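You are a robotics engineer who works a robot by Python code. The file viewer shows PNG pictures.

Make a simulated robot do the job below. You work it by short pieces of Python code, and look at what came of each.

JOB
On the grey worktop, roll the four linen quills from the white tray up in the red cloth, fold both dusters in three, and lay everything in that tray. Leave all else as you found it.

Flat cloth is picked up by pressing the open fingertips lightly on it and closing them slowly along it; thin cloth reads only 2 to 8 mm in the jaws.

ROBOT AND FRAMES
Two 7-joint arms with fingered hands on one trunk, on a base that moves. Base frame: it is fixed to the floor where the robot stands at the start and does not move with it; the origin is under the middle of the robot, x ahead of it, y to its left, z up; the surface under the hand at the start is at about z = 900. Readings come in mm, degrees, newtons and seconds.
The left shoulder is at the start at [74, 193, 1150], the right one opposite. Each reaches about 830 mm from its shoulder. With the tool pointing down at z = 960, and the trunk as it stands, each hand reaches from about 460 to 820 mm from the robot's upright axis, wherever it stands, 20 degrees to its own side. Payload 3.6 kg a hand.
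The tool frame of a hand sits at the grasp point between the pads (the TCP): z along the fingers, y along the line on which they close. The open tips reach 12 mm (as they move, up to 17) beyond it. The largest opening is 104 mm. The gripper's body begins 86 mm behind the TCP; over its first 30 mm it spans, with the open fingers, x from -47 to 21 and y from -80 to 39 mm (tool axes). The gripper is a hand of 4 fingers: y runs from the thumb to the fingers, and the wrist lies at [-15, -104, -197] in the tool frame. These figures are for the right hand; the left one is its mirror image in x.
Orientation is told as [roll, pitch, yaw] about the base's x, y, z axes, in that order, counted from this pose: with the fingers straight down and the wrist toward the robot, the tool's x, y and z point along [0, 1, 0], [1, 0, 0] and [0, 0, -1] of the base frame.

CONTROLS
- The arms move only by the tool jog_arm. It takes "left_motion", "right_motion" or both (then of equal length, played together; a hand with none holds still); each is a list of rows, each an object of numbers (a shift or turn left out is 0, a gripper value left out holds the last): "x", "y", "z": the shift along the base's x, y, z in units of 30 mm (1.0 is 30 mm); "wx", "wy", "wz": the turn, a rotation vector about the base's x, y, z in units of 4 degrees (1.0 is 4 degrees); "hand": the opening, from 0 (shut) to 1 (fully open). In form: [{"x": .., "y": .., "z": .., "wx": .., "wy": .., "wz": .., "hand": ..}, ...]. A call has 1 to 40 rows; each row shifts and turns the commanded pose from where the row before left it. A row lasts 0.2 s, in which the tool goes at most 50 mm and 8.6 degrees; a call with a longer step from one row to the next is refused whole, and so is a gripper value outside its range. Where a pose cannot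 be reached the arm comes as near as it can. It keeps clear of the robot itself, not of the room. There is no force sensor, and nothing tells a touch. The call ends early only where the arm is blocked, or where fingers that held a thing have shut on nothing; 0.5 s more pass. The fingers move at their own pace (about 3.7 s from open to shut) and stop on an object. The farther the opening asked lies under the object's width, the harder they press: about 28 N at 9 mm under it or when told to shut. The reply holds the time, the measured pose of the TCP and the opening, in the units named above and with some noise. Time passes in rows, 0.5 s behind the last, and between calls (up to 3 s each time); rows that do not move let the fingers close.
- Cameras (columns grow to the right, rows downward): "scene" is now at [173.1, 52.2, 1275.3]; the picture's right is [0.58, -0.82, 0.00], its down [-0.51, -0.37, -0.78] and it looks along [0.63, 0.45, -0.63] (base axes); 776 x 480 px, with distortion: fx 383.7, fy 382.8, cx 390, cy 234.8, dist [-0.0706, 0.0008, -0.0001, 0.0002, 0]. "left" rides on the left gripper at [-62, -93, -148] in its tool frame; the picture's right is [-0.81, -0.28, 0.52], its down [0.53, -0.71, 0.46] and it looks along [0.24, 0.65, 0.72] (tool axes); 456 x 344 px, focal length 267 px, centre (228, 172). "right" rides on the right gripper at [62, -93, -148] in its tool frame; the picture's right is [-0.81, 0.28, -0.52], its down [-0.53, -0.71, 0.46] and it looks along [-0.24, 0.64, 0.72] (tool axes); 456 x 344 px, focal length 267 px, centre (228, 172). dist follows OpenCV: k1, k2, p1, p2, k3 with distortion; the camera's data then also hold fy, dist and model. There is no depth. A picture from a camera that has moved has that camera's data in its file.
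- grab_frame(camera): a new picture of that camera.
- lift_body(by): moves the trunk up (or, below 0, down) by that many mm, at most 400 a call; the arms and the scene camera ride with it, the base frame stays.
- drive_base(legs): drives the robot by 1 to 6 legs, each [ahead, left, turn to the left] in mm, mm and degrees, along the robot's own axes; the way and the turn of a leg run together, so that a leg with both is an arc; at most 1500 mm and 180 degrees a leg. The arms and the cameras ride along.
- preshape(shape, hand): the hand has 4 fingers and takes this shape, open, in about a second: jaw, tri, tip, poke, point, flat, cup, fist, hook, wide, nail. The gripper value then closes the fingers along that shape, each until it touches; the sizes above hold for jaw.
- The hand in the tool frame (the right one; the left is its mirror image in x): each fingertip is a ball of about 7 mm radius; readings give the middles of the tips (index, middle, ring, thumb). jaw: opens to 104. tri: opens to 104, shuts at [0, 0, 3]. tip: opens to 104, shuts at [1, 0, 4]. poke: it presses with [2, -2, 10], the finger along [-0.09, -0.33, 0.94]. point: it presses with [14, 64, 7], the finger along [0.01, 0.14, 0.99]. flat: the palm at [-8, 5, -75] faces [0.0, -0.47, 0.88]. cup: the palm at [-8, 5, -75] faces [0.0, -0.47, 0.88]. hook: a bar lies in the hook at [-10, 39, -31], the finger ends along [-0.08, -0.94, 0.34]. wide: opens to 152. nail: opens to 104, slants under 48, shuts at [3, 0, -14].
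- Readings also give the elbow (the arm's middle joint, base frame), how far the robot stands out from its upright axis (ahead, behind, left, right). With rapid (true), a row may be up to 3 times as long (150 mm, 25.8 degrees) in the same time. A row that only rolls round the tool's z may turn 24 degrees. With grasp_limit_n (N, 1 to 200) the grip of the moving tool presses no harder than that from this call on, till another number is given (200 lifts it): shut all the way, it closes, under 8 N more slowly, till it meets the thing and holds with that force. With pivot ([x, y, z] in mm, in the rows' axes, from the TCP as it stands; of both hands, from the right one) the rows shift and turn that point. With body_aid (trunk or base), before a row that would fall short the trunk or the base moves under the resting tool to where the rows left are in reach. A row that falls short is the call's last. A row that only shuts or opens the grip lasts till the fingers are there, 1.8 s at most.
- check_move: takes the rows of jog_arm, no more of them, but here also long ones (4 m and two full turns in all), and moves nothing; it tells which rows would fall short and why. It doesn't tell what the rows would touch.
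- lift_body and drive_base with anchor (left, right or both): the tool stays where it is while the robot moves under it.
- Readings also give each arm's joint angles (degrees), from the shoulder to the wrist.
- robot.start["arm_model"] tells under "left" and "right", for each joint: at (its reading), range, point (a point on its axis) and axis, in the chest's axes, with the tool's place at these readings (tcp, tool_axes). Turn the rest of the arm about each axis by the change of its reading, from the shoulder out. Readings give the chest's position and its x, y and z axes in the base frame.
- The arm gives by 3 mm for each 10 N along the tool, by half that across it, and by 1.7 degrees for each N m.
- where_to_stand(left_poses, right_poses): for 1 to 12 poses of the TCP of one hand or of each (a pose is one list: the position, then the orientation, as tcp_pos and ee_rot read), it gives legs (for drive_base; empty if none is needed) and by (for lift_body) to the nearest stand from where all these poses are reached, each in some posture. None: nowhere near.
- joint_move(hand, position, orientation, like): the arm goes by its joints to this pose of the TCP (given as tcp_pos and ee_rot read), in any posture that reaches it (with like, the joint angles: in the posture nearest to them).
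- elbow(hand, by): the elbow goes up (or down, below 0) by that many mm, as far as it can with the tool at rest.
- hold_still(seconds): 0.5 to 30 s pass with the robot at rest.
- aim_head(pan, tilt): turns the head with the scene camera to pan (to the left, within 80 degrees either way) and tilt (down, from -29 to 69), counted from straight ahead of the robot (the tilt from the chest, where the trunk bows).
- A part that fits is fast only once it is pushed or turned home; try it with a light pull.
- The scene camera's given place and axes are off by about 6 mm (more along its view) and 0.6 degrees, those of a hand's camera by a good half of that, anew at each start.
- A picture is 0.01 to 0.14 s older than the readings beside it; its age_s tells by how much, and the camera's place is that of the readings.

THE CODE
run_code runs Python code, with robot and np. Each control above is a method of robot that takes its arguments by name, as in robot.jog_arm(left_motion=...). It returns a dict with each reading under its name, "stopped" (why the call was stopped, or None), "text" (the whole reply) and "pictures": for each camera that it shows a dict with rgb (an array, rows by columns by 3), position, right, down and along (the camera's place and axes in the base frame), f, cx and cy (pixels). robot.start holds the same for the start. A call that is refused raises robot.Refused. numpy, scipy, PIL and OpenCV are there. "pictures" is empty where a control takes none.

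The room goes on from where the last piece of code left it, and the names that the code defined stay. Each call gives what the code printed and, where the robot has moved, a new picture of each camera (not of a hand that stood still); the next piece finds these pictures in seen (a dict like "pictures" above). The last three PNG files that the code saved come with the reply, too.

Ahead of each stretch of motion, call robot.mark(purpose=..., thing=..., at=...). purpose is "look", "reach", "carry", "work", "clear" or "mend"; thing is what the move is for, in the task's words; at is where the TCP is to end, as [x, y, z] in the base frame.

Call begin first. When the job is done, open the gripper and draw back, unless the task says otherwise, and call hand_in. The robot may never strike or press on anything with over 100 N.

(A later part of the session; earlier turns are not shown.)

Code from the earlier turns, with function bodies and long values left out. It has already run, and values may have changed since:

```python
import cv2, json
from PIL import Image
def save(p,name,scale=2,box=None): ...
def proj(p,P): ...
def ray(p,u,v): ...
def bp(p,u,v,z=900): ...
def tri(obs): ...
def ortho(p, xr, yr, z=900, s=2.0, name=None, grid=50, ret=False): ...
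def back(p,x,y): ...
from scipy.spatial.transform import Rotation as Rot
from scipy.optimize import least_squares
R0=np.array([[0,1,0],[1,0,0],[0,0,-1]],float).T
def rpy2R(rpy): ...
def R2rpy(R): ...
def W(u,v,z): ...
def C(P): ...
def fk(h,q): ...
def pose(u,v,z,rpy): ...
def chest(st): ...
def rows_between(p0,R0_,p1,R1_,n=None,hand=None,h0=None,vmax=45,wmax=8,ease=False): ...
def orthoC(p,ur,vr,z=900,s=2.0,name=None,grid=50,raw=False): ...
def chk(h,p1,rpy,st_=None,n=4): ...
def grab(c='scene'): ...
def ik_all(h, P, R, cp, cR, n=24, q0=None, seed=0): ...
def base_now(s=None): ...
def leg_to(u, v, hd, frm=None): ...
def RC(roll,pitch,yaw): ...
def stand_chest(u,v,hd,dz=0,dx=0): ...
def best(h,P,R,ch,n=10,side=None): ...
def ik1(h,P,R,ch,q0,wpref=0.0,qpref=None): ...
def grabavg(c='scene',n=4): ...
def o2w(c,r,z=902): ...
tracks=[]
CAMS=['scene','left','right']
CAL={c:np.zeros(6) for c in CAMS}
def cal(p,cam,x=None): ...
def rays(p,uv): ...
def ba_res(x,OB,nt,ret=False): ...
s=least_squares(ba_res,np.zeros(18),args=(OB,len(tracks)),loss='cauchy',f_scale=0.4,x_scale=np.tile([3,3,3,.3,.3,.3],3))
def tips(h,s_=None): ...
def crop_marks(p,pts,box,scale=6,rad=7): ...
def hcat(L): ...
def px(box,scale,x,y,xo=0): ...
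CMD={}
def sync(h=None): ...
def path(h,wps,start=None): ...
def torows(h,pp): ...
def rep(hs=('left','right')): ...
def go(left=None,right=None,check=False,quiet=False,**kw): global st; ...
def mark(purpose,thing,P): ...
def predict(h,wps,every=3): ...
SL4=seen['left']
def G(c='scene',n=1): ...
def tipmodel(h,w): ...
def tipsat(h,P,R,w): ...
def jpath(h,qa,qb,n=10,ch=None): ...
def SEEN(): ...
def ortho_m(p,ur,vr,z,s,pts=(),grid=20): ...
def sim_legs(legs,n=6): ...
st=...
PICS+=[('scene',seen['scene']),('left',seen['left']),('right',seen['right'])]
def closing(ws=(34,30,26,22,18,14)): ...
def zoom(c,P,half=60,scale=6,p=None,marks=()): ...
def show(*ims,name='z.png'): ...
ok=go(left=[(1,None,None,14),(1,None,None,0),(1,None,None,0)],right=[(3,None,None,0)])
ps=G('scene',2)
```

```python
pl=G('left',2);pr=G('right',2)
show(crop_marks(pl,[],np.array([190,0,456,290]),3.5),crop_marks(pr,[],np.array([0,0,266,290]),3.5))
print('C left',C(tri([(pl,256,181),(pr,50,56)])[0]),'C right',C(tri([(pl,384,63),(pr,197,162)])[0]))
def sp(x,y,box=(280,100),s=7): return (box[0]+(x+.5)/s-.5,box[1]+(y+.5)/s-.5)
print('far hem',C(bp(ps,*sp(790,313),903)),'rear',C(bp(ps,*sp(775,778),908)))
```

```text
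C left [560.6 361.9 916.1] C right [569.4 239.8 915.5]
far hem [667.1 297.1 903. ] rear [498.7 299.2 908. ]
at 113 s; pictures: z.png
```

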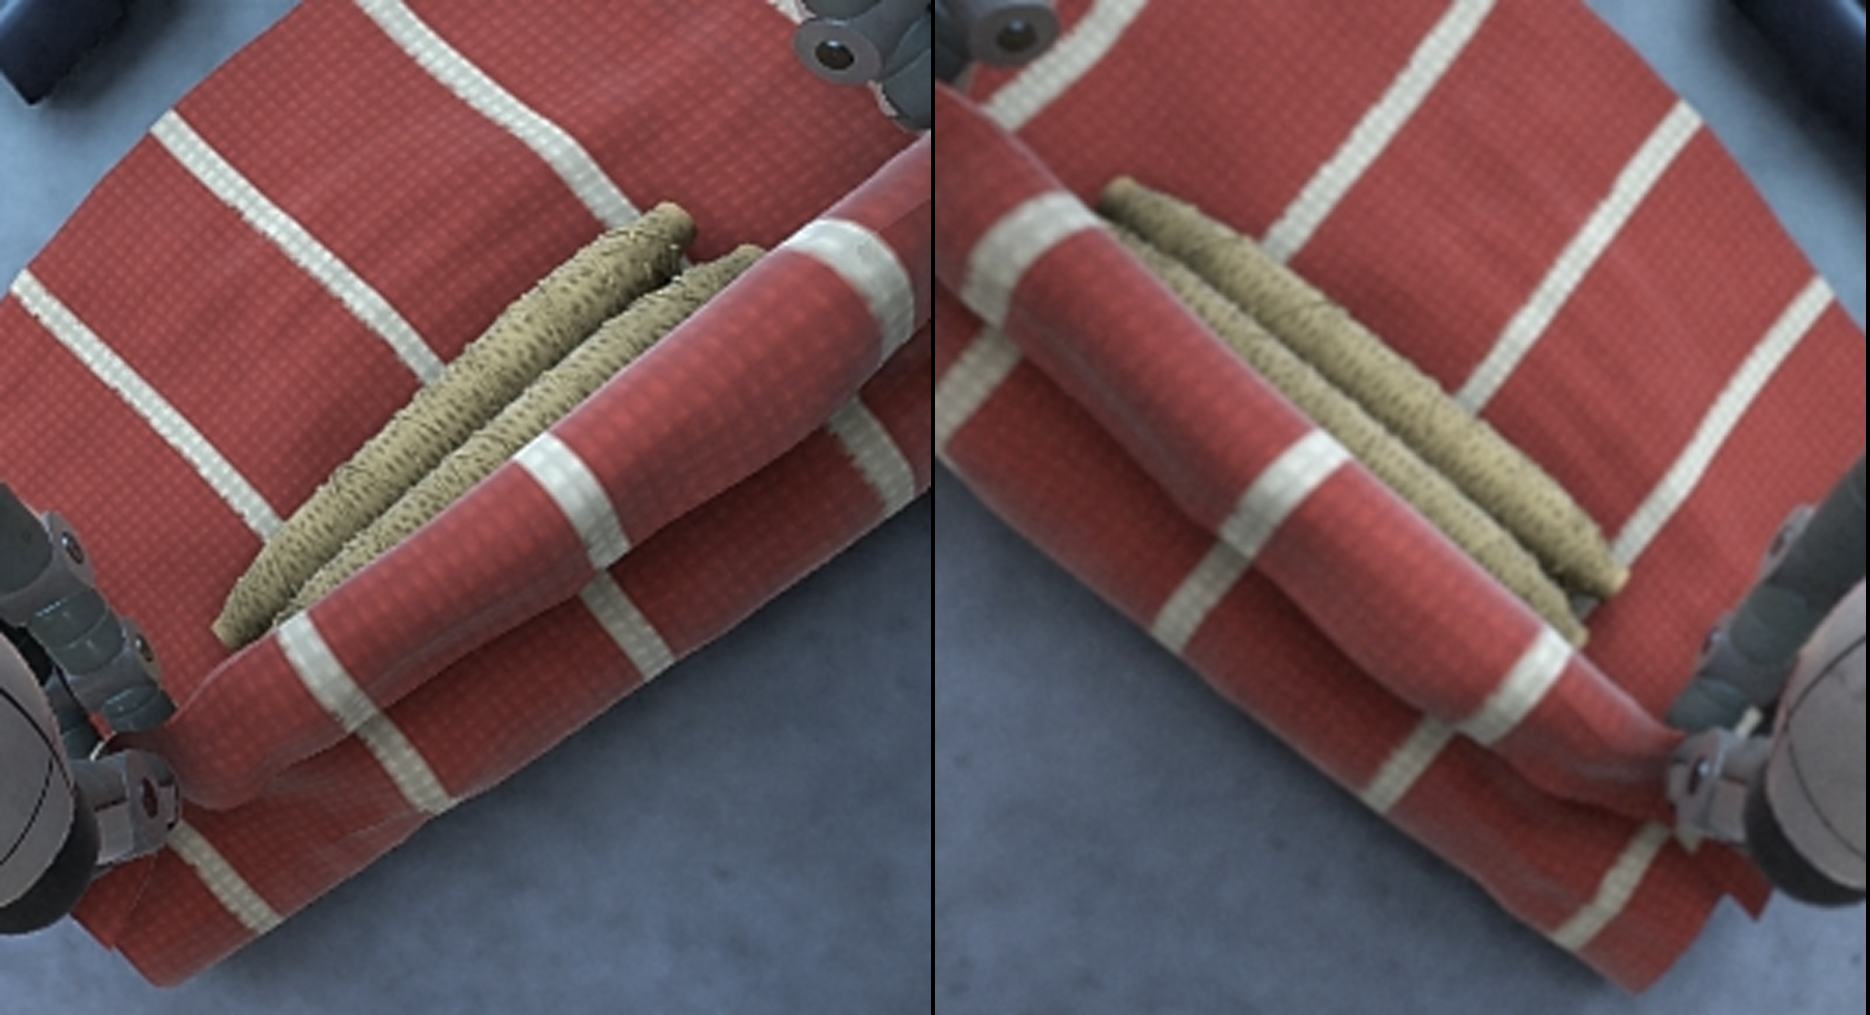

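```python
mark("work","red cloth",W(568,387,941))
ok=go(left=[(2,W(560,387,949),RC(0,35,-8)),(2,W(568,387,941),RC(0,33,-8))],
   right=[(2,W(561,207,949),RC(0,35,8)),(2,W(570,207,941),RC(0,33,8))])
pl=G('left');pr=G('right')
show(crop_marks(pl,[],np.array([190,0,456,290]),3),crop_marks(pr,[],np.array([0,0,266,290]),3),name='a.png')
if ok:
    go(left=[(1,None,None,30),(2,W(572,387,943),None,30)],right=[(1,None,None,30),(2,W(574,207,943),None,30)])
    pl=G('left');pr=G('right')
    show(crop_marks(pl,[],np.array([190,0,456,290]),3),crop_marks(pr,[],np.array([0,0,266,290]),3),name='b.png')
    show(crop_marks(G('scene'),[],np.array([280,100,505,225]),7))
```

```text
left tcp [568.6 386.4 941.7] rpy [ 0.3 33.1 -8. ] w 6.9 err [ 0.6 -0.6  0.7] elbow [ 313.9  483.  1157. ] q [121.0, 4.0, -90.0, 28.0, 89.0, -88.0, 15.0]
   tips [[574.6, 379.0, 934.1], [576.1, 396.4, 934.5], [577.2, 413.0, 938.5], [566.1, 386.4, 942.5]]
right tcp [570.  206.7 940.8] rpy [ 0.2 33.2  8.1] w 4.3 err [ 0.  -0.3 -0.2] elbow [ 320.3   96.8 1160. ] q [122.0, 7.0, -93.0, 32.0, -87.0, 86.0, -162.0]
   tips [[575.1, 212.5, 932.1], [575.7, 196.3, 934.1], [576.5, 180.4, 938.0], [568.8, 208.0, 940.5]]
t 113.8 chest z 1160.5 stopped None
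left tcp [571.5 386.2 942.7] rpy [-0.4 33.  -8.3] w 32.0 err [-0.5 -0.8 -0.3] elbow [ 314.2  473.8 1158. ] q [121.0, 2.0, -89.0, 24.0, 89.0, -88.0, 12.0]
   tips [[586.8, 377.7, 926.9], [589.2, 394.6, 926.7], [594.7, 411.7, 930.0], [551.2, 388.5, 952.5]]
right tcp [573.5 206.4 942.6] rpy [ 0.2 33.2  8.1] w 29.7 err [-0.5 -0.6 -0.4] elbow [ 320.3  106.9 1161. ] q [122.0, 5.0, -93.0, 28.0, -87.0, 87.0, -165.0]
   tips [[589.1, 214.4, 927.1], [590.4, 197.4, 927.9], [594.9, 182.3, 929.9], [553.1, 203.0, 952.9]]
t 115.6 chest z 1160.5 stopped None
at 116 s; pictures: scene, right, left, a.png, b.png, z.png
```

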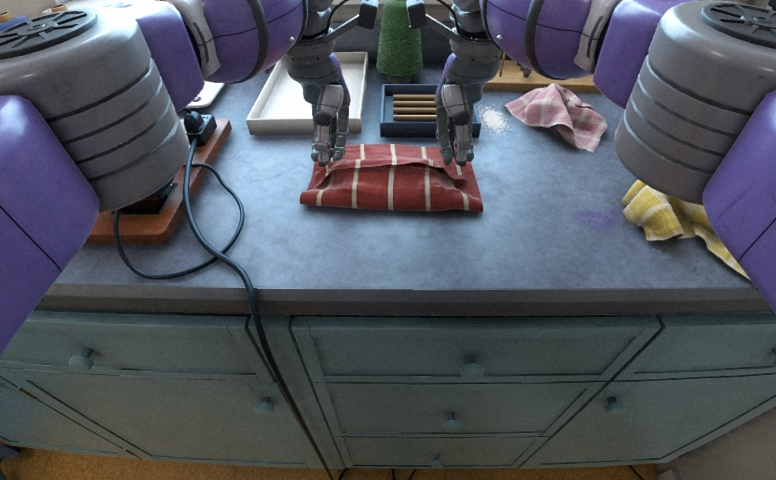

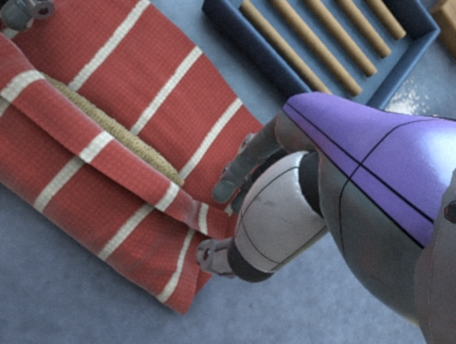

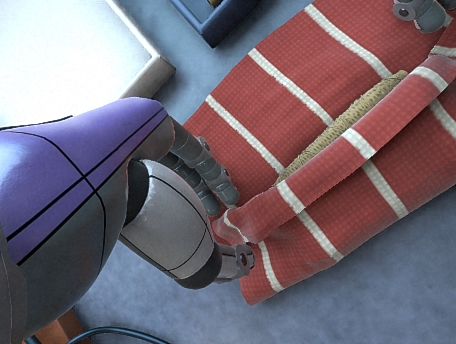

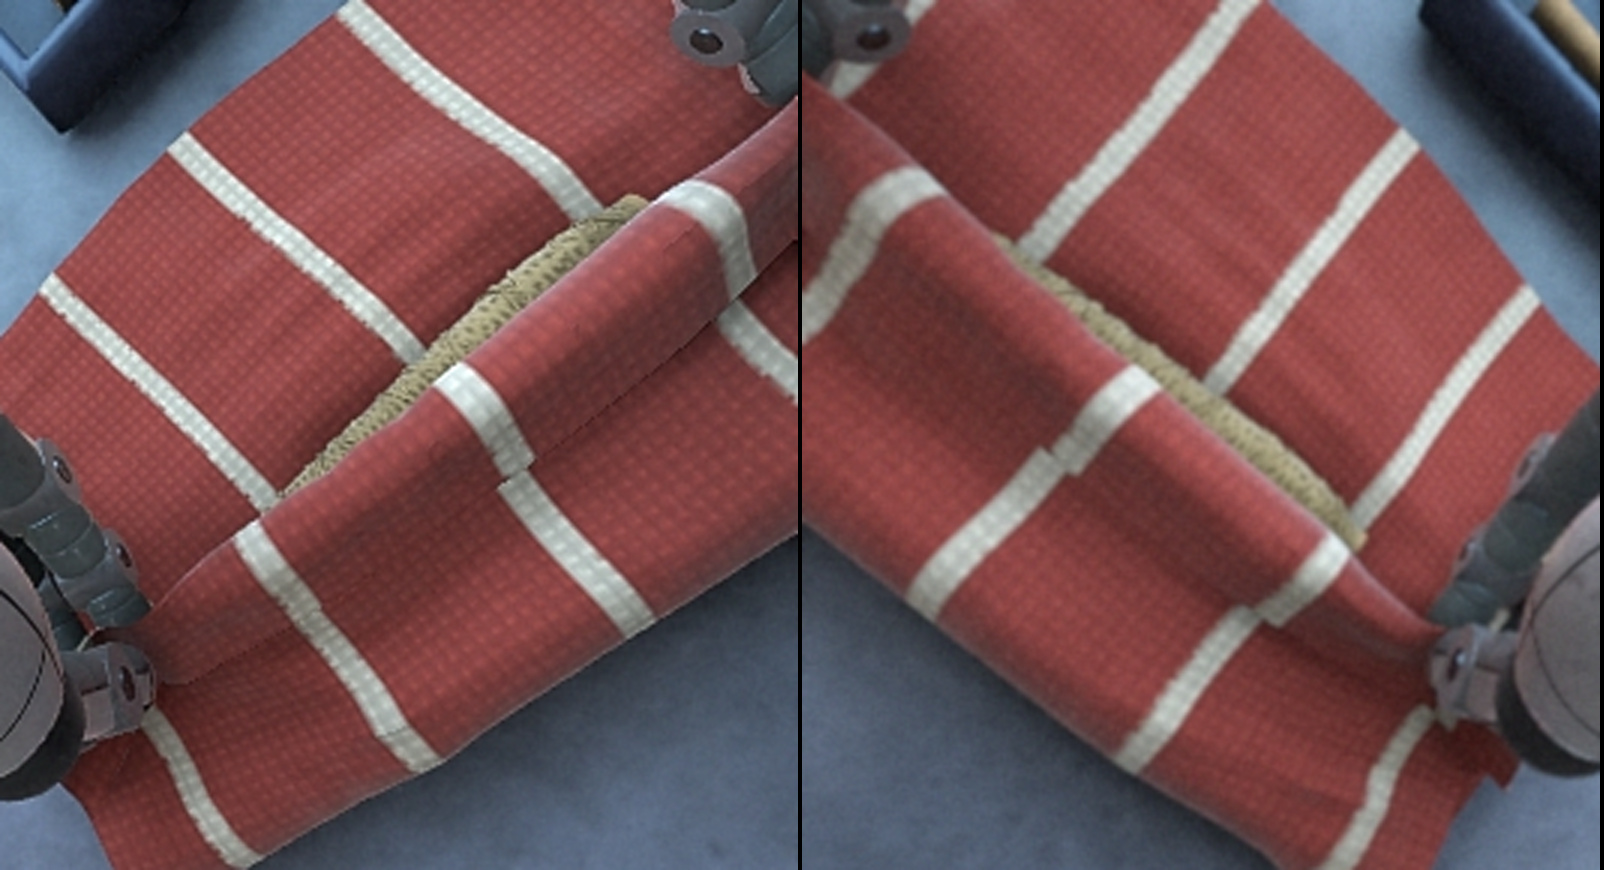

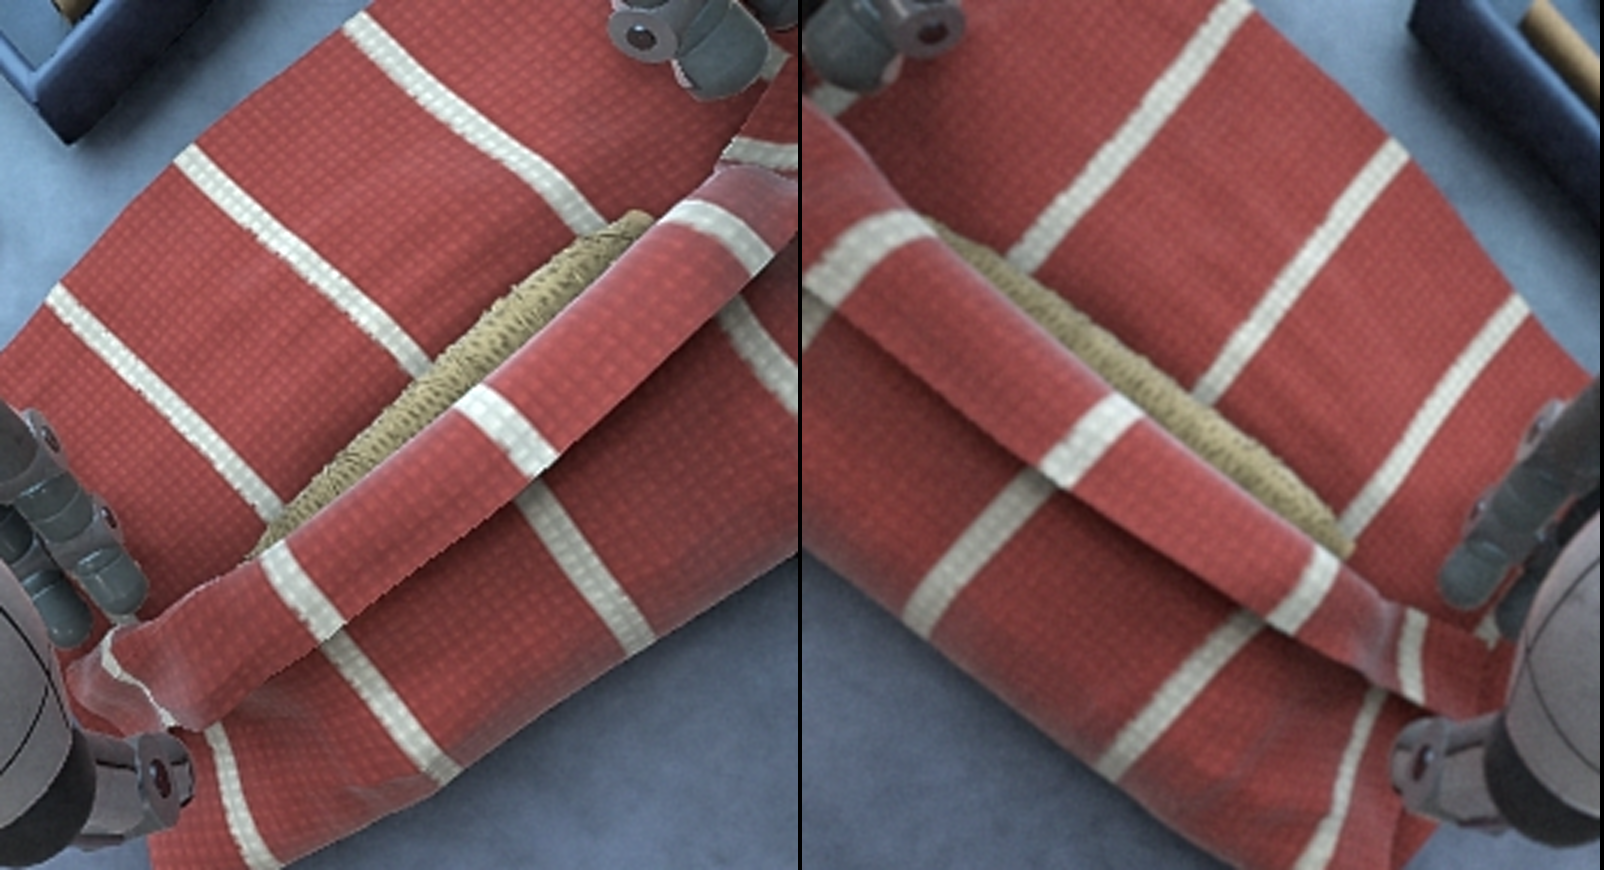

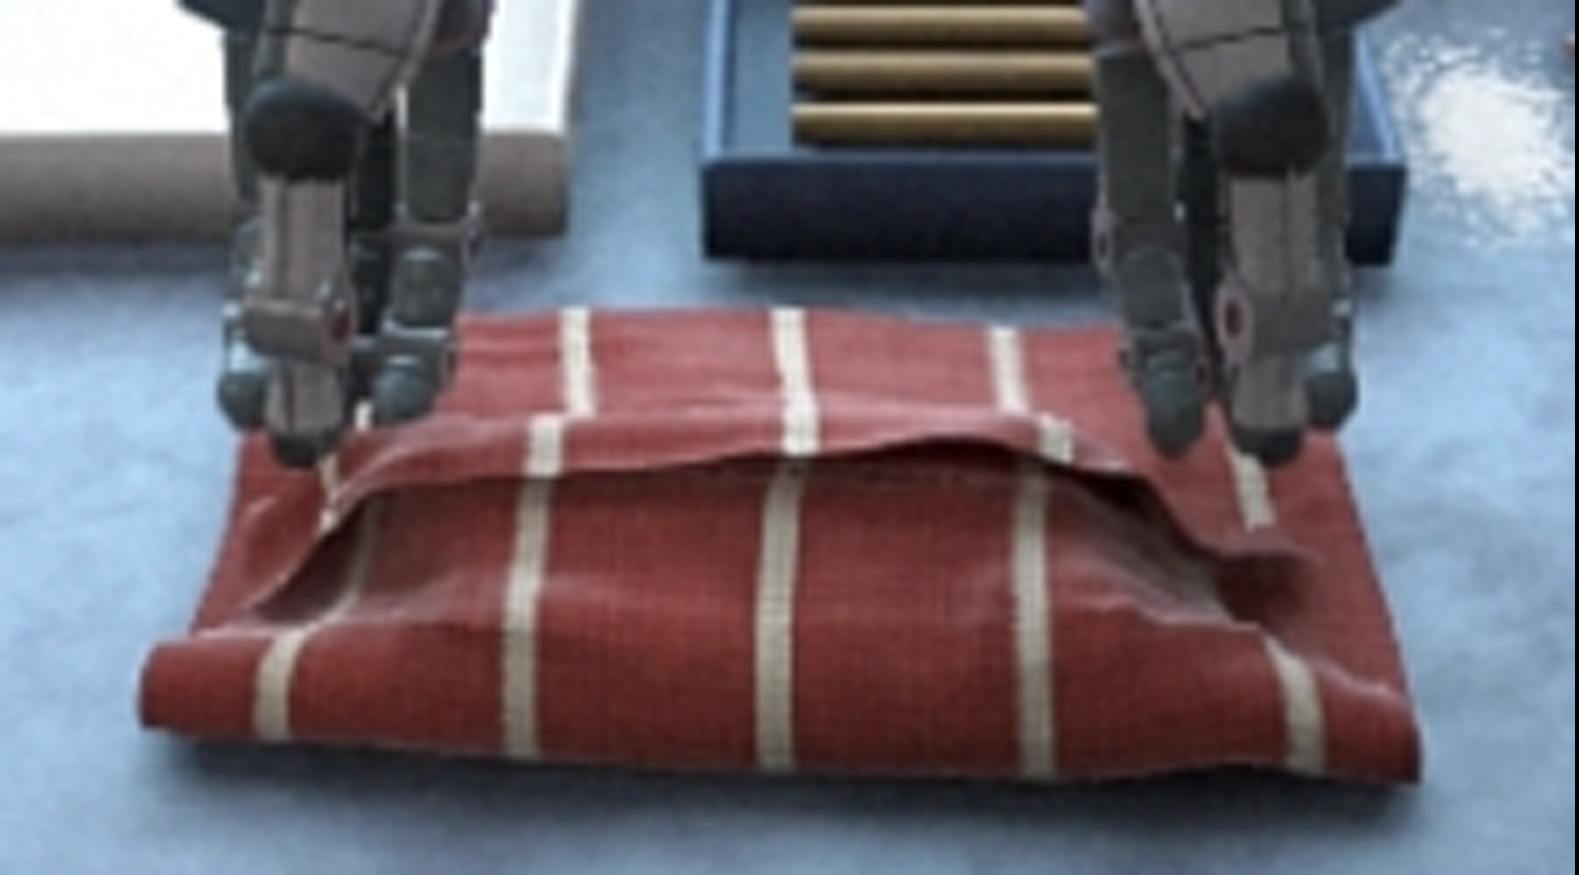

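```python
pl=G('left',2);pr=G('right',2);ps=G('scene',2)
def lp(x,y,s=3): return (190+(x+.5)/s-.5,(y+.5)/s-.5)
def rp(x,y,s=3): return ((x-802+.5)/s-.5,(y+.5)/s-.5)
for nm,a,b,c in [('mid edge',(546,466),(1057,477),(797,455)),('mid fold',(476,398),(1124,404),None),('right edge',(770,262),(1281,626),(1058,456)),('left edge',(333,632),(800,297),(540,478))]:
    o=[(pl,*lp(*a)),(pr,*rp(*b))]+([(ps,*sp(*c))] if c else [])
    X,e=tri(o);print(nm,C(X),e)
def sweep(ps_,ur,vr,zs=np.arange(900,975,1.5),s=1.0,win=13):
    sc=[]
    for z in zs:
        I=[];M=[]
        for p in ps_:
            im=orthoC(p,ur,vr,z=z,s=s,raw=True).astype(np.float32);m=cv2.erode((im.sum(2)>0).astype(np.uint8),np.ones((win,win)))
            g=cv2.GaussianBlur(np.log(im.mean(2)+8),(0,0),1.0*s);I.append(g);M.append(m)
        tot=0;n=0
        bl=lambda a:cv2.GaussianBlur(a,(0,0),win/3)
        for i in range(len(I)):
            for j in range(i):
                a=I[i]-bl(I[i]);b=I[j]-bl(I[j])
                c=bl(a*b)/np.sqrt((bl(a*a)+2e-5)*(bl(b*b)+2e-5));w=M[i]*M[j]
                tot=tot+np.maximum(c,0)**2*w;n=n+w
        sc.append(tot/np.maximum(n,1.5))
    sc=np.array(sc);return zs[sc.argmax(0)],sc.max(0)
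Hh,Cf=sweep([pl,pr,ps],(480,680),(160,440))
for v in (345,297,250):
    c=440-v;print(v,[(680-r,int(Hh[r,c]-900),round(float(Cf[r,c]),1)) for r in range(195,70,-6)])
```

```text
mid edge [550.9 294.1 945.7] [array([-2.2, -1.8]), array([-3. ,  1.1]), array([0.6, 0.1])]
mid fold [569.2 294.2 943.6] [array([-2.1, -2.2]), array([-2.1,  2.2])]
right edge [554.8 242.9 943.1] [array([-2.2, -2.2]), array([-2.4,  1.4]), array([0.4, 0. ])]
left edge [549.  345.4 942. ] [array([-0.6,  0.5]), array([0.9, 1. ]), array([-0. , -0.2])]
345 [(485, 1, 0.5), (491, 9, 0.2), (497, 9, 0.5), (503, 9, 0.4), (509, 9, 0.4), (515, 19, 0.5), (521, 13, 0.6), (527, 7, 0.6), (533, 34, 0.6), (539, 42, 0.6), (545, 42, 0.6), (551, 42, 0.6), (557, 43, 0.6), (563, 42, 0.6), (569, 40, 0.6), (575, 40, 0.4), (581, 0, 0.2), (587, 1, 0.3), (593, 1, 0.3), (599, 1, 0.3), (605, 1, 0.3)]
297 [(485, 1, 0.5), (491, 1, 0.3), (497, 6, 0.4), (503, 6, 0.3), (509, 18, 0.4), (515, 22, 0.8), (521, 25, 0.9), (527, 28, 0.9), (533, 30, 0.9), (539, 33, 0.7), (545, 36, 0.3), (551, 46, 0.4), (557, 46, 0.7), (563, 46, 0.7), (569, 43, 0.4), (575, 73, 0.2), (581, 73, 0.3), (587, 73, 0.2), (593, 1, 0.3), (599, 3, 0.3), (605, 3, 0.3)]
250 [(485, 1, 0.4), (491, 6, 0.3), (497, 6, 0.5), (503, 6, 0.6), (509, 6, 0.6), (515, 6, 0.6), (521, 0, 0.6), (527, 12, 0.6), (533, 18, 0.6), (539, 42, 0.5), (545, 31, 0.5), (551, 33, 0.2), (557, 45, 0.1), (563, 43, 0.2), (569, 67, 0.2), (575, 67, 0.1), (581, 19, 0.1), (587, 7, 0.2), (593, 4, 0.4), (599, 1, 0.4), (605, 1, 0.4)]
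at 116 s; pictures: none, as the robot has not moved
```

```python
X,e=tri([(pl,*lp(643,222)),(pr,*rp(1346,548))]);print('front quill right end',C(X),e)
def hmap(ps_,ur,vr,zs=np.arange(900,975,1.5),thr=0.42,s=3,name='z.png',win=13):
    Hh,Cf=sweep(ps_,ur,vr,zs,win=win)
    col=cv2.applyColorMap(np.clip((Hh-zs[0])/(zs[-1]-zs[0])*255,0,255).astype(np.uint8),cv2.COLORMAP_TURBO)[...,::-1].copy()
    col[Cf<thr]=40
    col=cv2.resize(col,None,fx=s,fy=s,interpolation=cv2.INTER_NEAREST)
    for r in range(6,Hh.shape[0],12):
        for c in range(6,Hh.shape[1],12):
            if Cf[r,c]>=thr: cv2.putText(col,'%d'%(Hh[r,c]-900),(c*s-8,r*s+4),0,0.4,(255,255,255),1)
    for u in range(int(np.ceil(ur[0]/20)*20),ur[1],20): cv2.putText(col,str(u),(0,(ur[1]-u)*s+4),0,0.45,(255,255,0),1)
    for v in range(int(np.ceil(vr[0]/20)*20),vr[1],20): cv2.putText(col,str(v),((vr[1]-v)*s-12,12),0,0.45,(255,255,0),1)
    Image.fromarray(col).save(name);return Hh,Cf
hmap([pl,pr,ps],(480,680),(160,440),s=4);
```

```text
front quill right end [576.4 239.3 913.9] [array([-2.4, -2.4]), array([-1.9,  2.2])]
at 116 s; pictures: z.png
```

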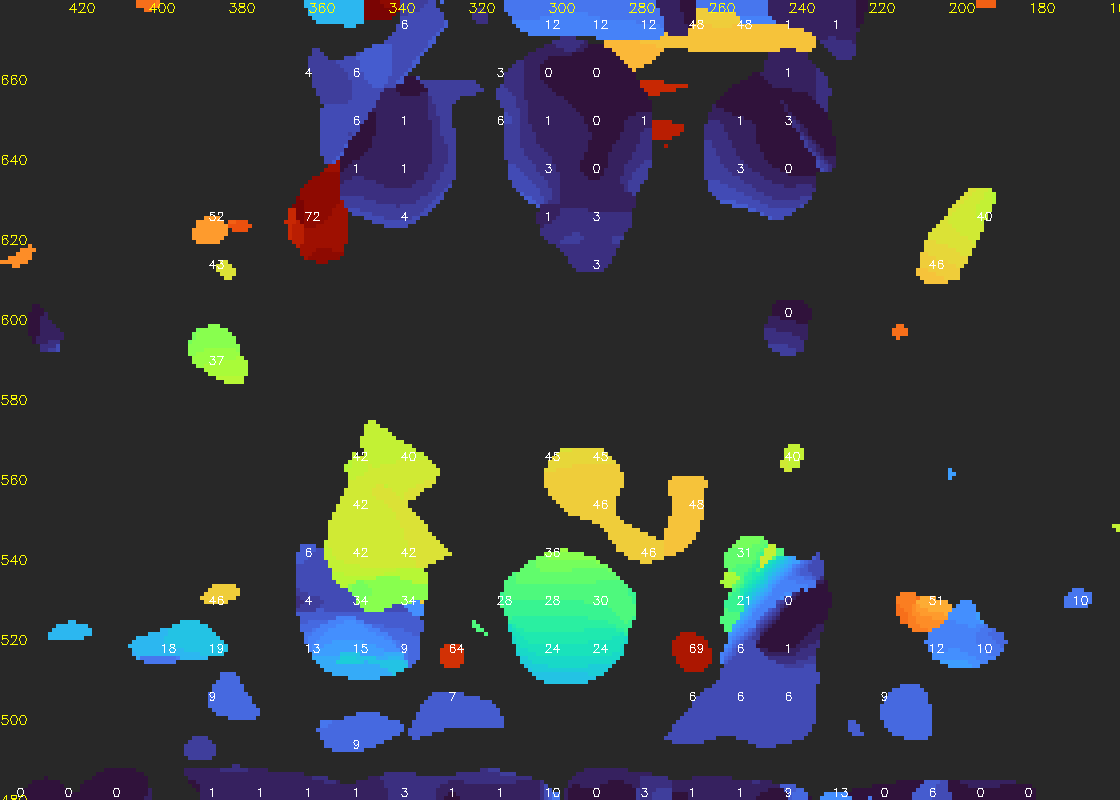

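```python
PICS+=[('left',grabavg('left',2)),('right',grabavg('right',2)),('scene',grabavg('scene',2))]
RZ11=Rot.from_euler('z',11,degrees=True).as_matrix()
def RP(h,pitch,lean=18,yaw=8):
    s_=-1 if h=='left' else 1
    return RZ11@Rot.from_euler('y',pitch,degrees=True).as_matrix()@Rot.from_euler('z',s_*yaw,degrees=True).as_matrix()@Rot.from_euler('x',s_*lean,degrees=True).as_matrix()@R0
VC=298
def tcp_for_tip(h,i,u,z,R,w,dv):
    t=C(R@tipmodel(h,w)[i]);return W(u-t[0],VC+(dv if h=='left' else -dv),z-t[2])
def both(f): return dict(left=f('left'),right=f('right'))
def f(h):
    R1=RP(h,-3)
    return [(2,CMD[h][0]+W(-5,0,32),None,104),(7,tcp_for_tip(h,1,545,972,RP(h,5),104,45),RP(h,5),104),(4,tcp_for_tip(h,1,528,944,R1,104,38),R1,104)]
mark("work","red cloth",f('left')[-1][1])
for h in('left','right'): print(tipsat(h,f(h)[-1][1],f(h)[-1][2],104).tolist())
go(**both(f))
```

```text
[[523.4, 321.1, 949.5], [528.0, 337.0, 944.0], [530.8, 354.1, 942.0], [409.1, 343.3, 943.7]]
[[523.4, 274.9, 949.5], [528.0, 259.0, 944.0], [530.8, 241.9, 942.0], [409.1, 252.7, 943.7]]
left tcp [467.  335.7 948.1] rpy [-17.6  -3.   -8.2] w 98.3 err [-0.5 -0.3  0.4] elbow [ 241.4  686.5 1133. ] q [115.0, 44.0, -90.0, 115.0, 54.0, -58.0, 77.0]
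   tips [[523.0, 320.6, 950.4], [527.6, 335.3, 944.2], [529.4, 353.1, 941.2], [407.2, 343.8, 943.6]]
right tcp [467.1 260.2 947.6] rpy [17.7 -3.   7.9] w 98.0 err [-0.4  0.2 -0.1] elbow [ 250.6  -94.5 1144. ] q [118.0, 45.0, -93.0, 117.0, -127.0, 58.0, -98.0]
   tips [[523.0, 274.6, 950.4], [527.1, 259.2, 943.3], [530.2, 241.9, 943.1], [408.7, 253.1, 942.6]]
t 118.7 chest z 1161.9 stopped None
at 119 s; pictures: scene, right, left
```

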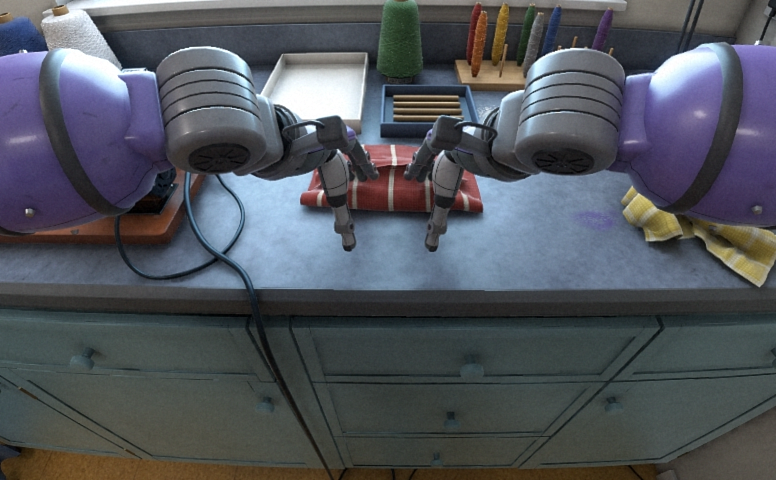

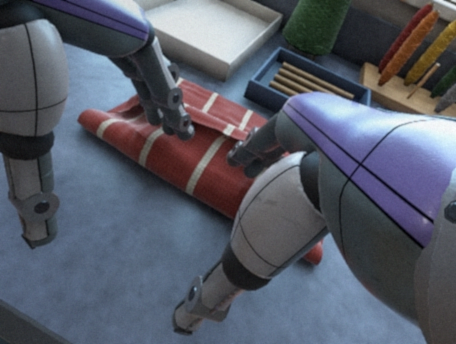

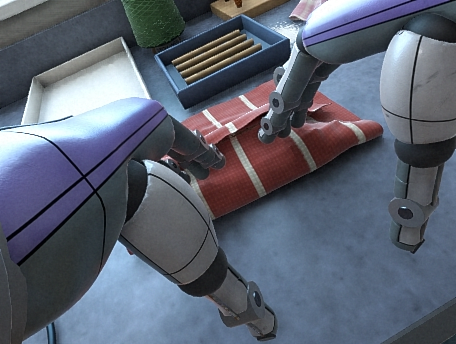

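```python
def look3(P=None,half=70,scale=4,name='z.png',ret=False):
    P=W(540,VC,925) if P is None else P
    pl,ps,pr=G('left',2),G('scene',2),G('right',2)
    show(zoom('left',P,int(half*1.6),scale/1.6*1.1,p=pl),zoom('scene',P,int(half*1.5),scale/1.5*1.1,p=ps),zoom('right',P,int(half*1.6),scale/1.6*1.1,p=pr),name=name)
    return pl,ps,pr
def f(h):
    R1=RP(h,-3)
    return [(1,tcp_for_tip(h,1,u,z,R1,104,38),R1,104) for u,z in [(534,939),(543,940),(552,944),(562,949),(573,951),(584,948)]]
mark("work","red cloth",f('left')[-1][1])
go(**both(f));pl,ps,pr=look3(W(560,VC,935))
```

```text
left tcp [523.7 335.7 951.9] rpy [-17.6  -2.9  -8.3] w 98.3 err [ 0.2 -0.3  0.2] elbow [ 259.6  664.7 1137. ] q [117.0, 39.0, -90.0, 102.0, 61.0, -54.0, 68.0]
   tips [[579.6, 320.6, 954.1], [584.2, 335.3, 947.9], [586.1, 353.1, 944.9], [463.9, 344.0, 947.5]]
right tcp [523.5 260.  951.1] rpy [17.7 -2.9  7.9] w 98.0 err [ 0.  -0.  -0.6] elbow [ 266.9  -73.3 1149. ] q [120.0, 40.0, -94.0, 103.0, -120.0, 52.0, -108.0]
   tips [[579.4, 274.4, 953.8], [583.4, 258.9, 946.7], [586.6, 241.6, 946.5], [465.0, 252.8, 946.2]]
t 121.5 chest z 1157.6 stopped None
at 124 s; pictures: scene, right, left, z.png
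```

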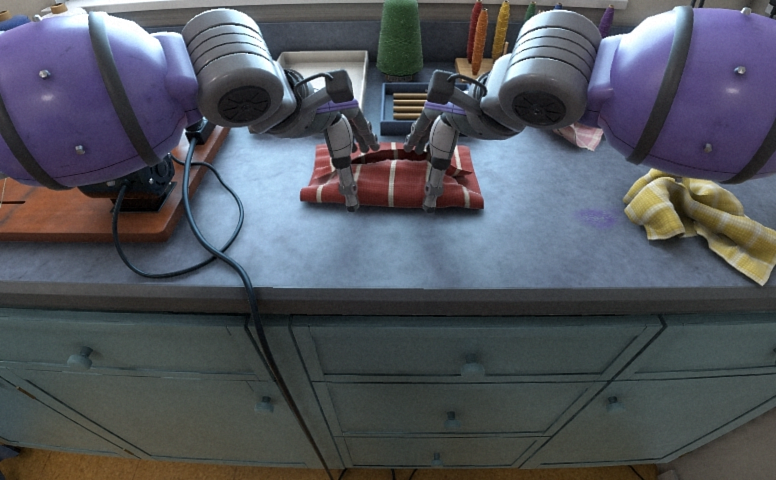

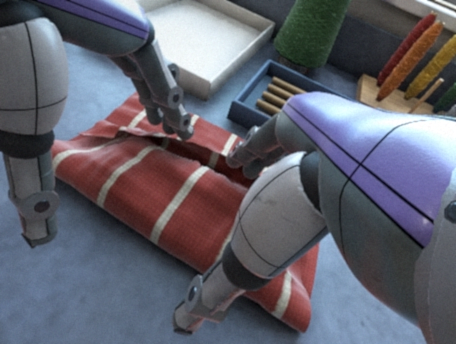

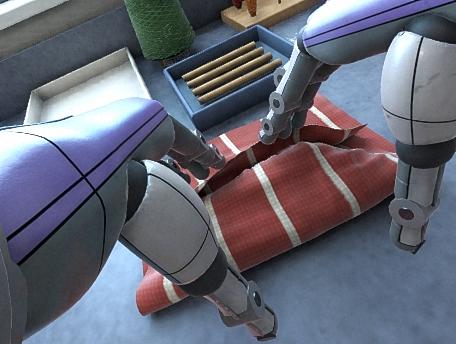

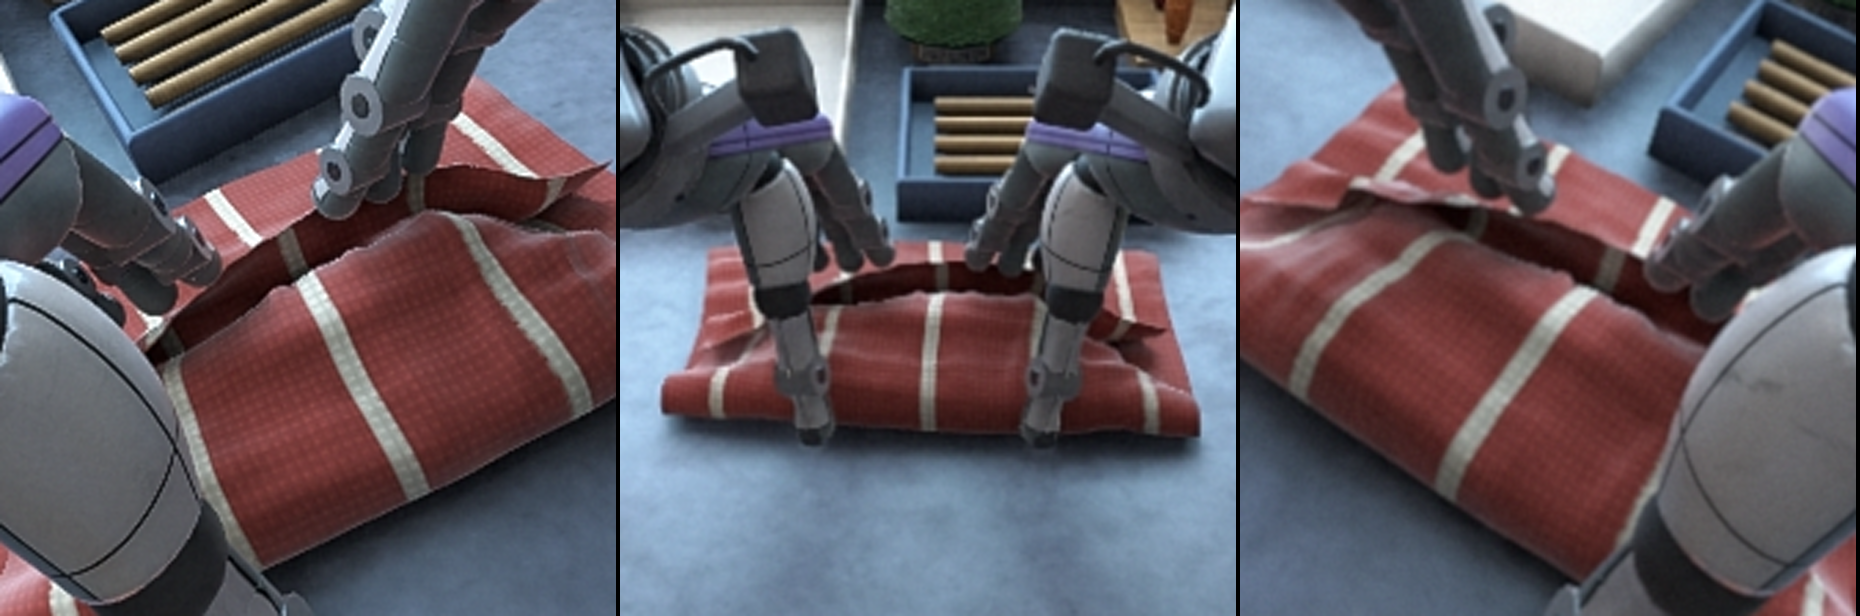

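```python
def gridcrop(p,box,scale,step=10):
    im=crop_marks(p,[],np.array(box),scale)
    for x in range(int(np.ceil(box[0]/step)*step),box[2],step):
        c=int((x-box[0]+.5)*scale);cv2.line(im,(c,0),(c,7),(0,255,255),1)
        if x%20==0: cv2.putText(im,str(x),(c-12,20),0,0.45,(0,255,255),1)
    for y in range(int(np.ceil(box[1]/step)*step),box[3],step):
        r=int((y-box[1]+.5)*scale);cv2.line(im,(0,r),(7,r),(0,255,255),1)
        if y%20==0: cv2.putText(im,str(y),(9,r+4),0,0.45,(0,255,255),1)
    for x in range(int(np.ceil(box[0]/20)*20),box[2],20):
        for y in range(int(np.ceil(box[1]/20)*20),box[3],20):
            cv2.drawMarker(im,(int((x-box[0]+.5)*scale),int((y-box[1]+.5)*scale)),(0,255,255),cv2.MARKER_CROSS,5,1)
    return im
show(gridcrop(pl,(190,100,370,260),5),gridcrop(pr,(90,100,270,260),5))
Hh,Cf=sweep([pl,pr,ps],(480,680),(160,440),win=9)
for v in (297,):
    c=440-v;print(v,[(680-r,int(Hh[r,c]-900),round(float(Cf[r,c]),1)) for r in range(195,70,-5)])
```

```text
297 [(485, 1, 0.5), (490, 0, 0.7), (495, 0, 0.7), (500, 4, 0.7), (505, 4, 0.9), (510, 4, 0.8), (515, 21, 0.7), (520, 21, 0.8), (525, 22, 0.8), (530, 24, 0.8), (535, 25, 0.7), (540, 28, 0.7), (545, 30, 0.7), (550, 33, 0.6), (555, 36, 0.8), (560, 36, 0.8), (565, 36, 0.7), (570, 34, 0.5), (575, 37, 0.4), (580, 45, 0.5), (585, 43, 0.7), (590, 43, 0.5), (595, 7, 0.3), (600, 3, 0.2), (605, 30, 0.2)]
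at 124 s; pictures: z.png
```

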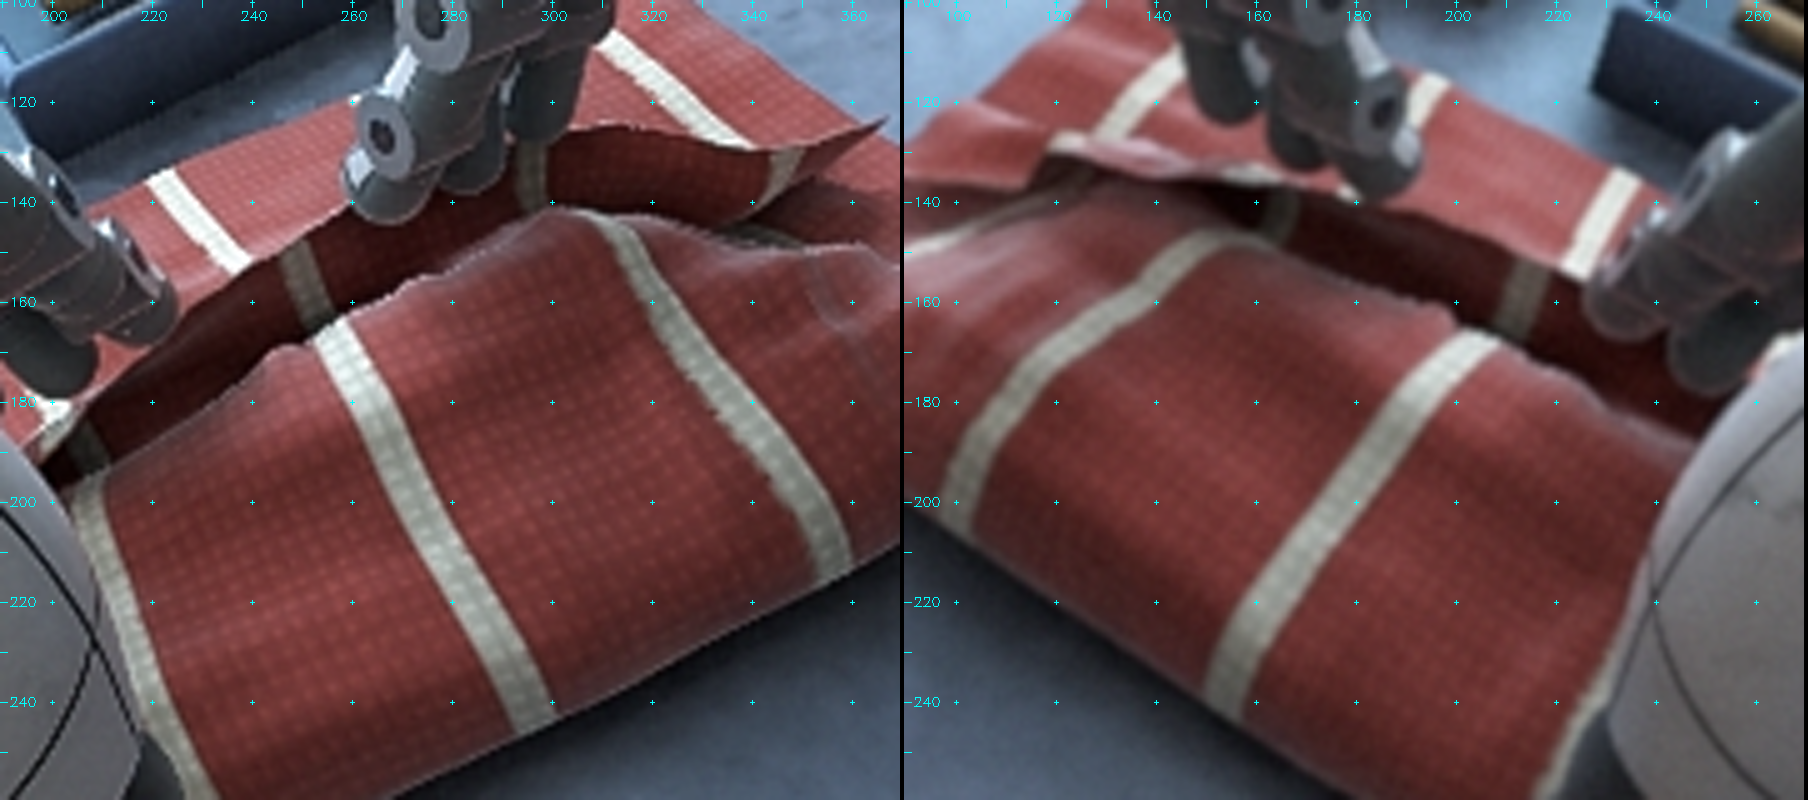

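```python
def make_tracks(idx,refs,ur,vr,z=902,thr=0.9,hw=14,sr=20,minn=2,mask=None):
    O={}
    for j in idx:
        cam,p=PICS[j];im=orthoC(p,ur,vr,z=z,s=1.0,raw=True)
        O[j]=(cv2.GaussianBlur(im.astype(np.float32),(0,0),1.2),cv2.erode((im.sum(2)>0).astype(np.uint8),np.ones((5,5))))
    o2=lambda c,r:W(ur[1]-r,vr[1]-c,z);out=[]
    for ref in refs:
        g,valid=O[ref];gr=g.mean(2)
        pts=cv2.goodFeaturesToTrack(gr,120,0.02,14,mask=cv2.erode(valid,np.ones((2*hw+1,2*hw+1))),blockSize=7)
        if pts is None: continue
        for c,r in pts[:,0].astype(int):
            if r<hw+sr or c<hw+sr or r>gr.shape[0]-hw-sr-1 or c>gr.shape[1]-hw-sr-1: continue
            T=g[r-hw:r+hw+1,c-hw:c+hw+1];tr=[(ref,*proj(PICS[ref][1],o2(c,r)))]
            for j,(g2,v2) in O.items():
                if j==ref or v2[r-hw:r+hw+1,c-hw:c+hw+1].min()==0: continue
                M=cv2.matchTemplate(g2[r-hw-sr:r+hw+sr+1,c-hw-sr:c+hw+sr+1],T,cv2.TM_CCOEFF_NORMED)
                a,b=np.unravel_index(M.argmax(),M.shape)
                if M[a,b]<thr or min(a,b)<1 or max(a,b)>2*sr-1: continue
                M2=M.copy();M2[max(0,a-4):a+5,max(0,b-4):b+5]=-1
                if M2.max()>M[a,b]-0.04: continue
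                da=0.5*(M[a-1,b]-M[a+1,b])/(M[a-1,b]-2*M[a,b]+M[a+1,b]);db=0.5*(M[a,b-1]-M[a,b+1])/(M[a,b-1]-2*M[a,b]+M[a,b+1])
                tr.append((j,*proj(PICS[j][1],o2(c+b-sr+db,r+a-sr+da))))
            if len(tr)>=minn and np.ptp([PICS[t[0]][1]['position'] for t in tr],axis=0).max()>70: out.append(tr)
    return out
PICS+=[('left',grabavg('left',2)),('right',grabavg('right',2)),('scene',grabavg('scene',2)),('left',SL4)]
print([(i,c) for i,(c,p) in enumerate(PICS)][15:])
n=len(PICS)
t2=make_tracks([0,5,9,12,13,15,16,17,18,19,20,21,22,23,24,25],[16,17,19,21,22,24,25],(360,900),(100,600),minn=3)
t3=make_tracks([12,13,20,26,27,28,29,30,31,32],[26,27,29,30,32],(660,1000),(100,600),z=915,minn=3)
t4=make_tracks([26,27,28],[26,27],(460,700),(130,460),z=915,thr=0.85)+make_tracks([29,30,31],[29,30],(460,700),(130,460),z=915,thr=0.85)
print(len(t2),len(t3),len(t4))
TR=tracks+t2+t3+t4
OB=np.array([(i,*t) for i,tr in enumerate(TR) for t in tr],float)
s2=least_squares(ba_res,s.x,args=(OB,len(TR)),loss='cauchy',f_scale=0.5,x_scale=np.tile([3,3,3,.3,.3,.3],3))
print(s2.x.reshape(3,6).round(2))
for xx in (s.x,s2.x):
    X,e=ba_res(xx,OB,len(TR),True);en=np.linalg.norm(e,axis=1)
    print(np.percentile(en,[50,75,90]).round(2),{j:round(float(np.median(en[OB[:,1]==j])),2) for j in range(15,n) if (OB[:,1]==j).any()})
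    print('z low',np.percentile(X[:,2],[5,10,25]).round(1))
```

```text
[(15, 'scene'), (16, 'left'), (17, 'right'), (18, 'scene'), (19, 'left'), (20, 'scene'), (21, 'left'), (22, 'right'), (23, 'scene'), (24, 'left'), (25, 'right'), (26, 'left'), (27, 'right'), (28, 'scene'), (29, 'left'), (30, 'right'), (31, 'scene'), (32, 'left')]
168 19 29
[[ 0.03  0.36  8.21 -0.28  0.23  0.41]
 [-1.25 -0.34  4.98 -0.3   0.09 -0.06]
 [ 2.67  2.75  1.7   0.31  0.37 -0.42]]
[0.18 0.33 0.67] {15: 0.23, 16: 0.78, 17: 0.47, 18: 0.22, 19: 0.47, 20: 0.25, 21: 0.22, 22: 0.4, 23: 0.23, 24: 0.46, 25: 1.1, 26: 1.73, 27: 0.93, 28: 0.34, 29: 0.45, 30: 0.59, 31: 0.31, 32: 0.09}
z low [901.3 903.5 905. ]
[0.18 0.32 0.63] {15: 0.18, 16: 0.44, 17: 0.62, 18: 0.25, 19: 0.46, 20: 0.16, 21: 0.2, 22: 0.3, 23: 0.18, 24: 0.38, 25: 0.37, 26: 1.31, 27: 0.98, 28: 0.24, 29: 0.43, 30: 0.45, 31: 0.27, 32: 0.3}
z low [902.  904.3 905.9]
at 128 s; pictures: none, as the robot has not moved
```

```python
for i,c in enumerate(CAMS): CAL[c]=s2.x[6*i:6*i+6].copy()
pl,pr,ps=cal(PICS[29][1],'left'),cal(PICS[30][1],'right'),cal(PICS[31][1],'scene')
for nm,a,b in [('hem mid',(248,149),(215,151)),('ridge',(256,165),(204,167)),('rear',(297,245),(153,241)),('hem left',(204,183),(165,139)),('far',(221,134),(234,134))]:
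    X,e=tri([(pl,*a),(pr,*b)]);print(nm,C(X),e)
print(C(bp(ps,393,145,903)))
```

```text
hem mid [585.7 292.9 945.5] [array([-0.2, -0.4]), array([-0.2,  0.4])]
ridge [571.2 294.  938. ] [array([0.1, 0.2]), array([ 0.1, -0.2])]
rear [507.7 298.7 907. ] [array([-0.1, -0.2]), array([-0.1,  0.2])]
hem left [585.5 339.7 931.8] [array([0.4, 0.9]), array([ 0.5, -0.8])]
far [670.  296.3 903.8] [array([-0. , -0.1]), array([-0. ,  0.1])]
[662.5 296.2 903. ]
at 128 s; pictures: none, as the robot has not moved
```

```python
def f(h):
    R1=RP(h,-3)
    L=[(574,947),(577,942.5),(585,938),(594,934),(603,930)]
    if h=='left': L=[L[0],L[0]]+L[1:]
    return [(1,tcp_for_tip(h,1,u,z,R1,104,38),R1,104) for u,z in L]
mark("work","red cloth",f('left')[-1][1])
go(**both(f));pl,ps,pr=look3(W(570,VC,930))
```

```text
left tcp [542.4 335.7 933.3] rpy [-17.6  -2.9  -8.2] w 98.3 err [-0.1 -0.3 -0.4] elbow [ 264.8  654.5 1129. ] q [115.0, 37.0, -91.0, 96.0, 60.0, -50.0, 66.0]
   tips [[598.4, 320.6, 935.5], [603.0, 335.3, 929.3], [604.8, 353.2, 926.3], [482.6, 343.9, 928.9]]
right tcp [542.4 260.4 933.2] rpy [17.7 -3.   7.9] w 98.0 err [-0.1  0.4 -0.5] elbow [ 272.9  -63.2 1140. ] q [118.0, 38.0, -95.0, 97.0, -120.0, 50.0, -110.0]
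   tips [[598.2, 274.8, 936.0], [602.3, 259.3, 928.9], [605.4, 242.0, 928.7], [483.9, 253.2, 928.2]]
t 129.8 chest z 1159.3 stopped None
at 132 s; pictures: scene, right, left, z.png
```

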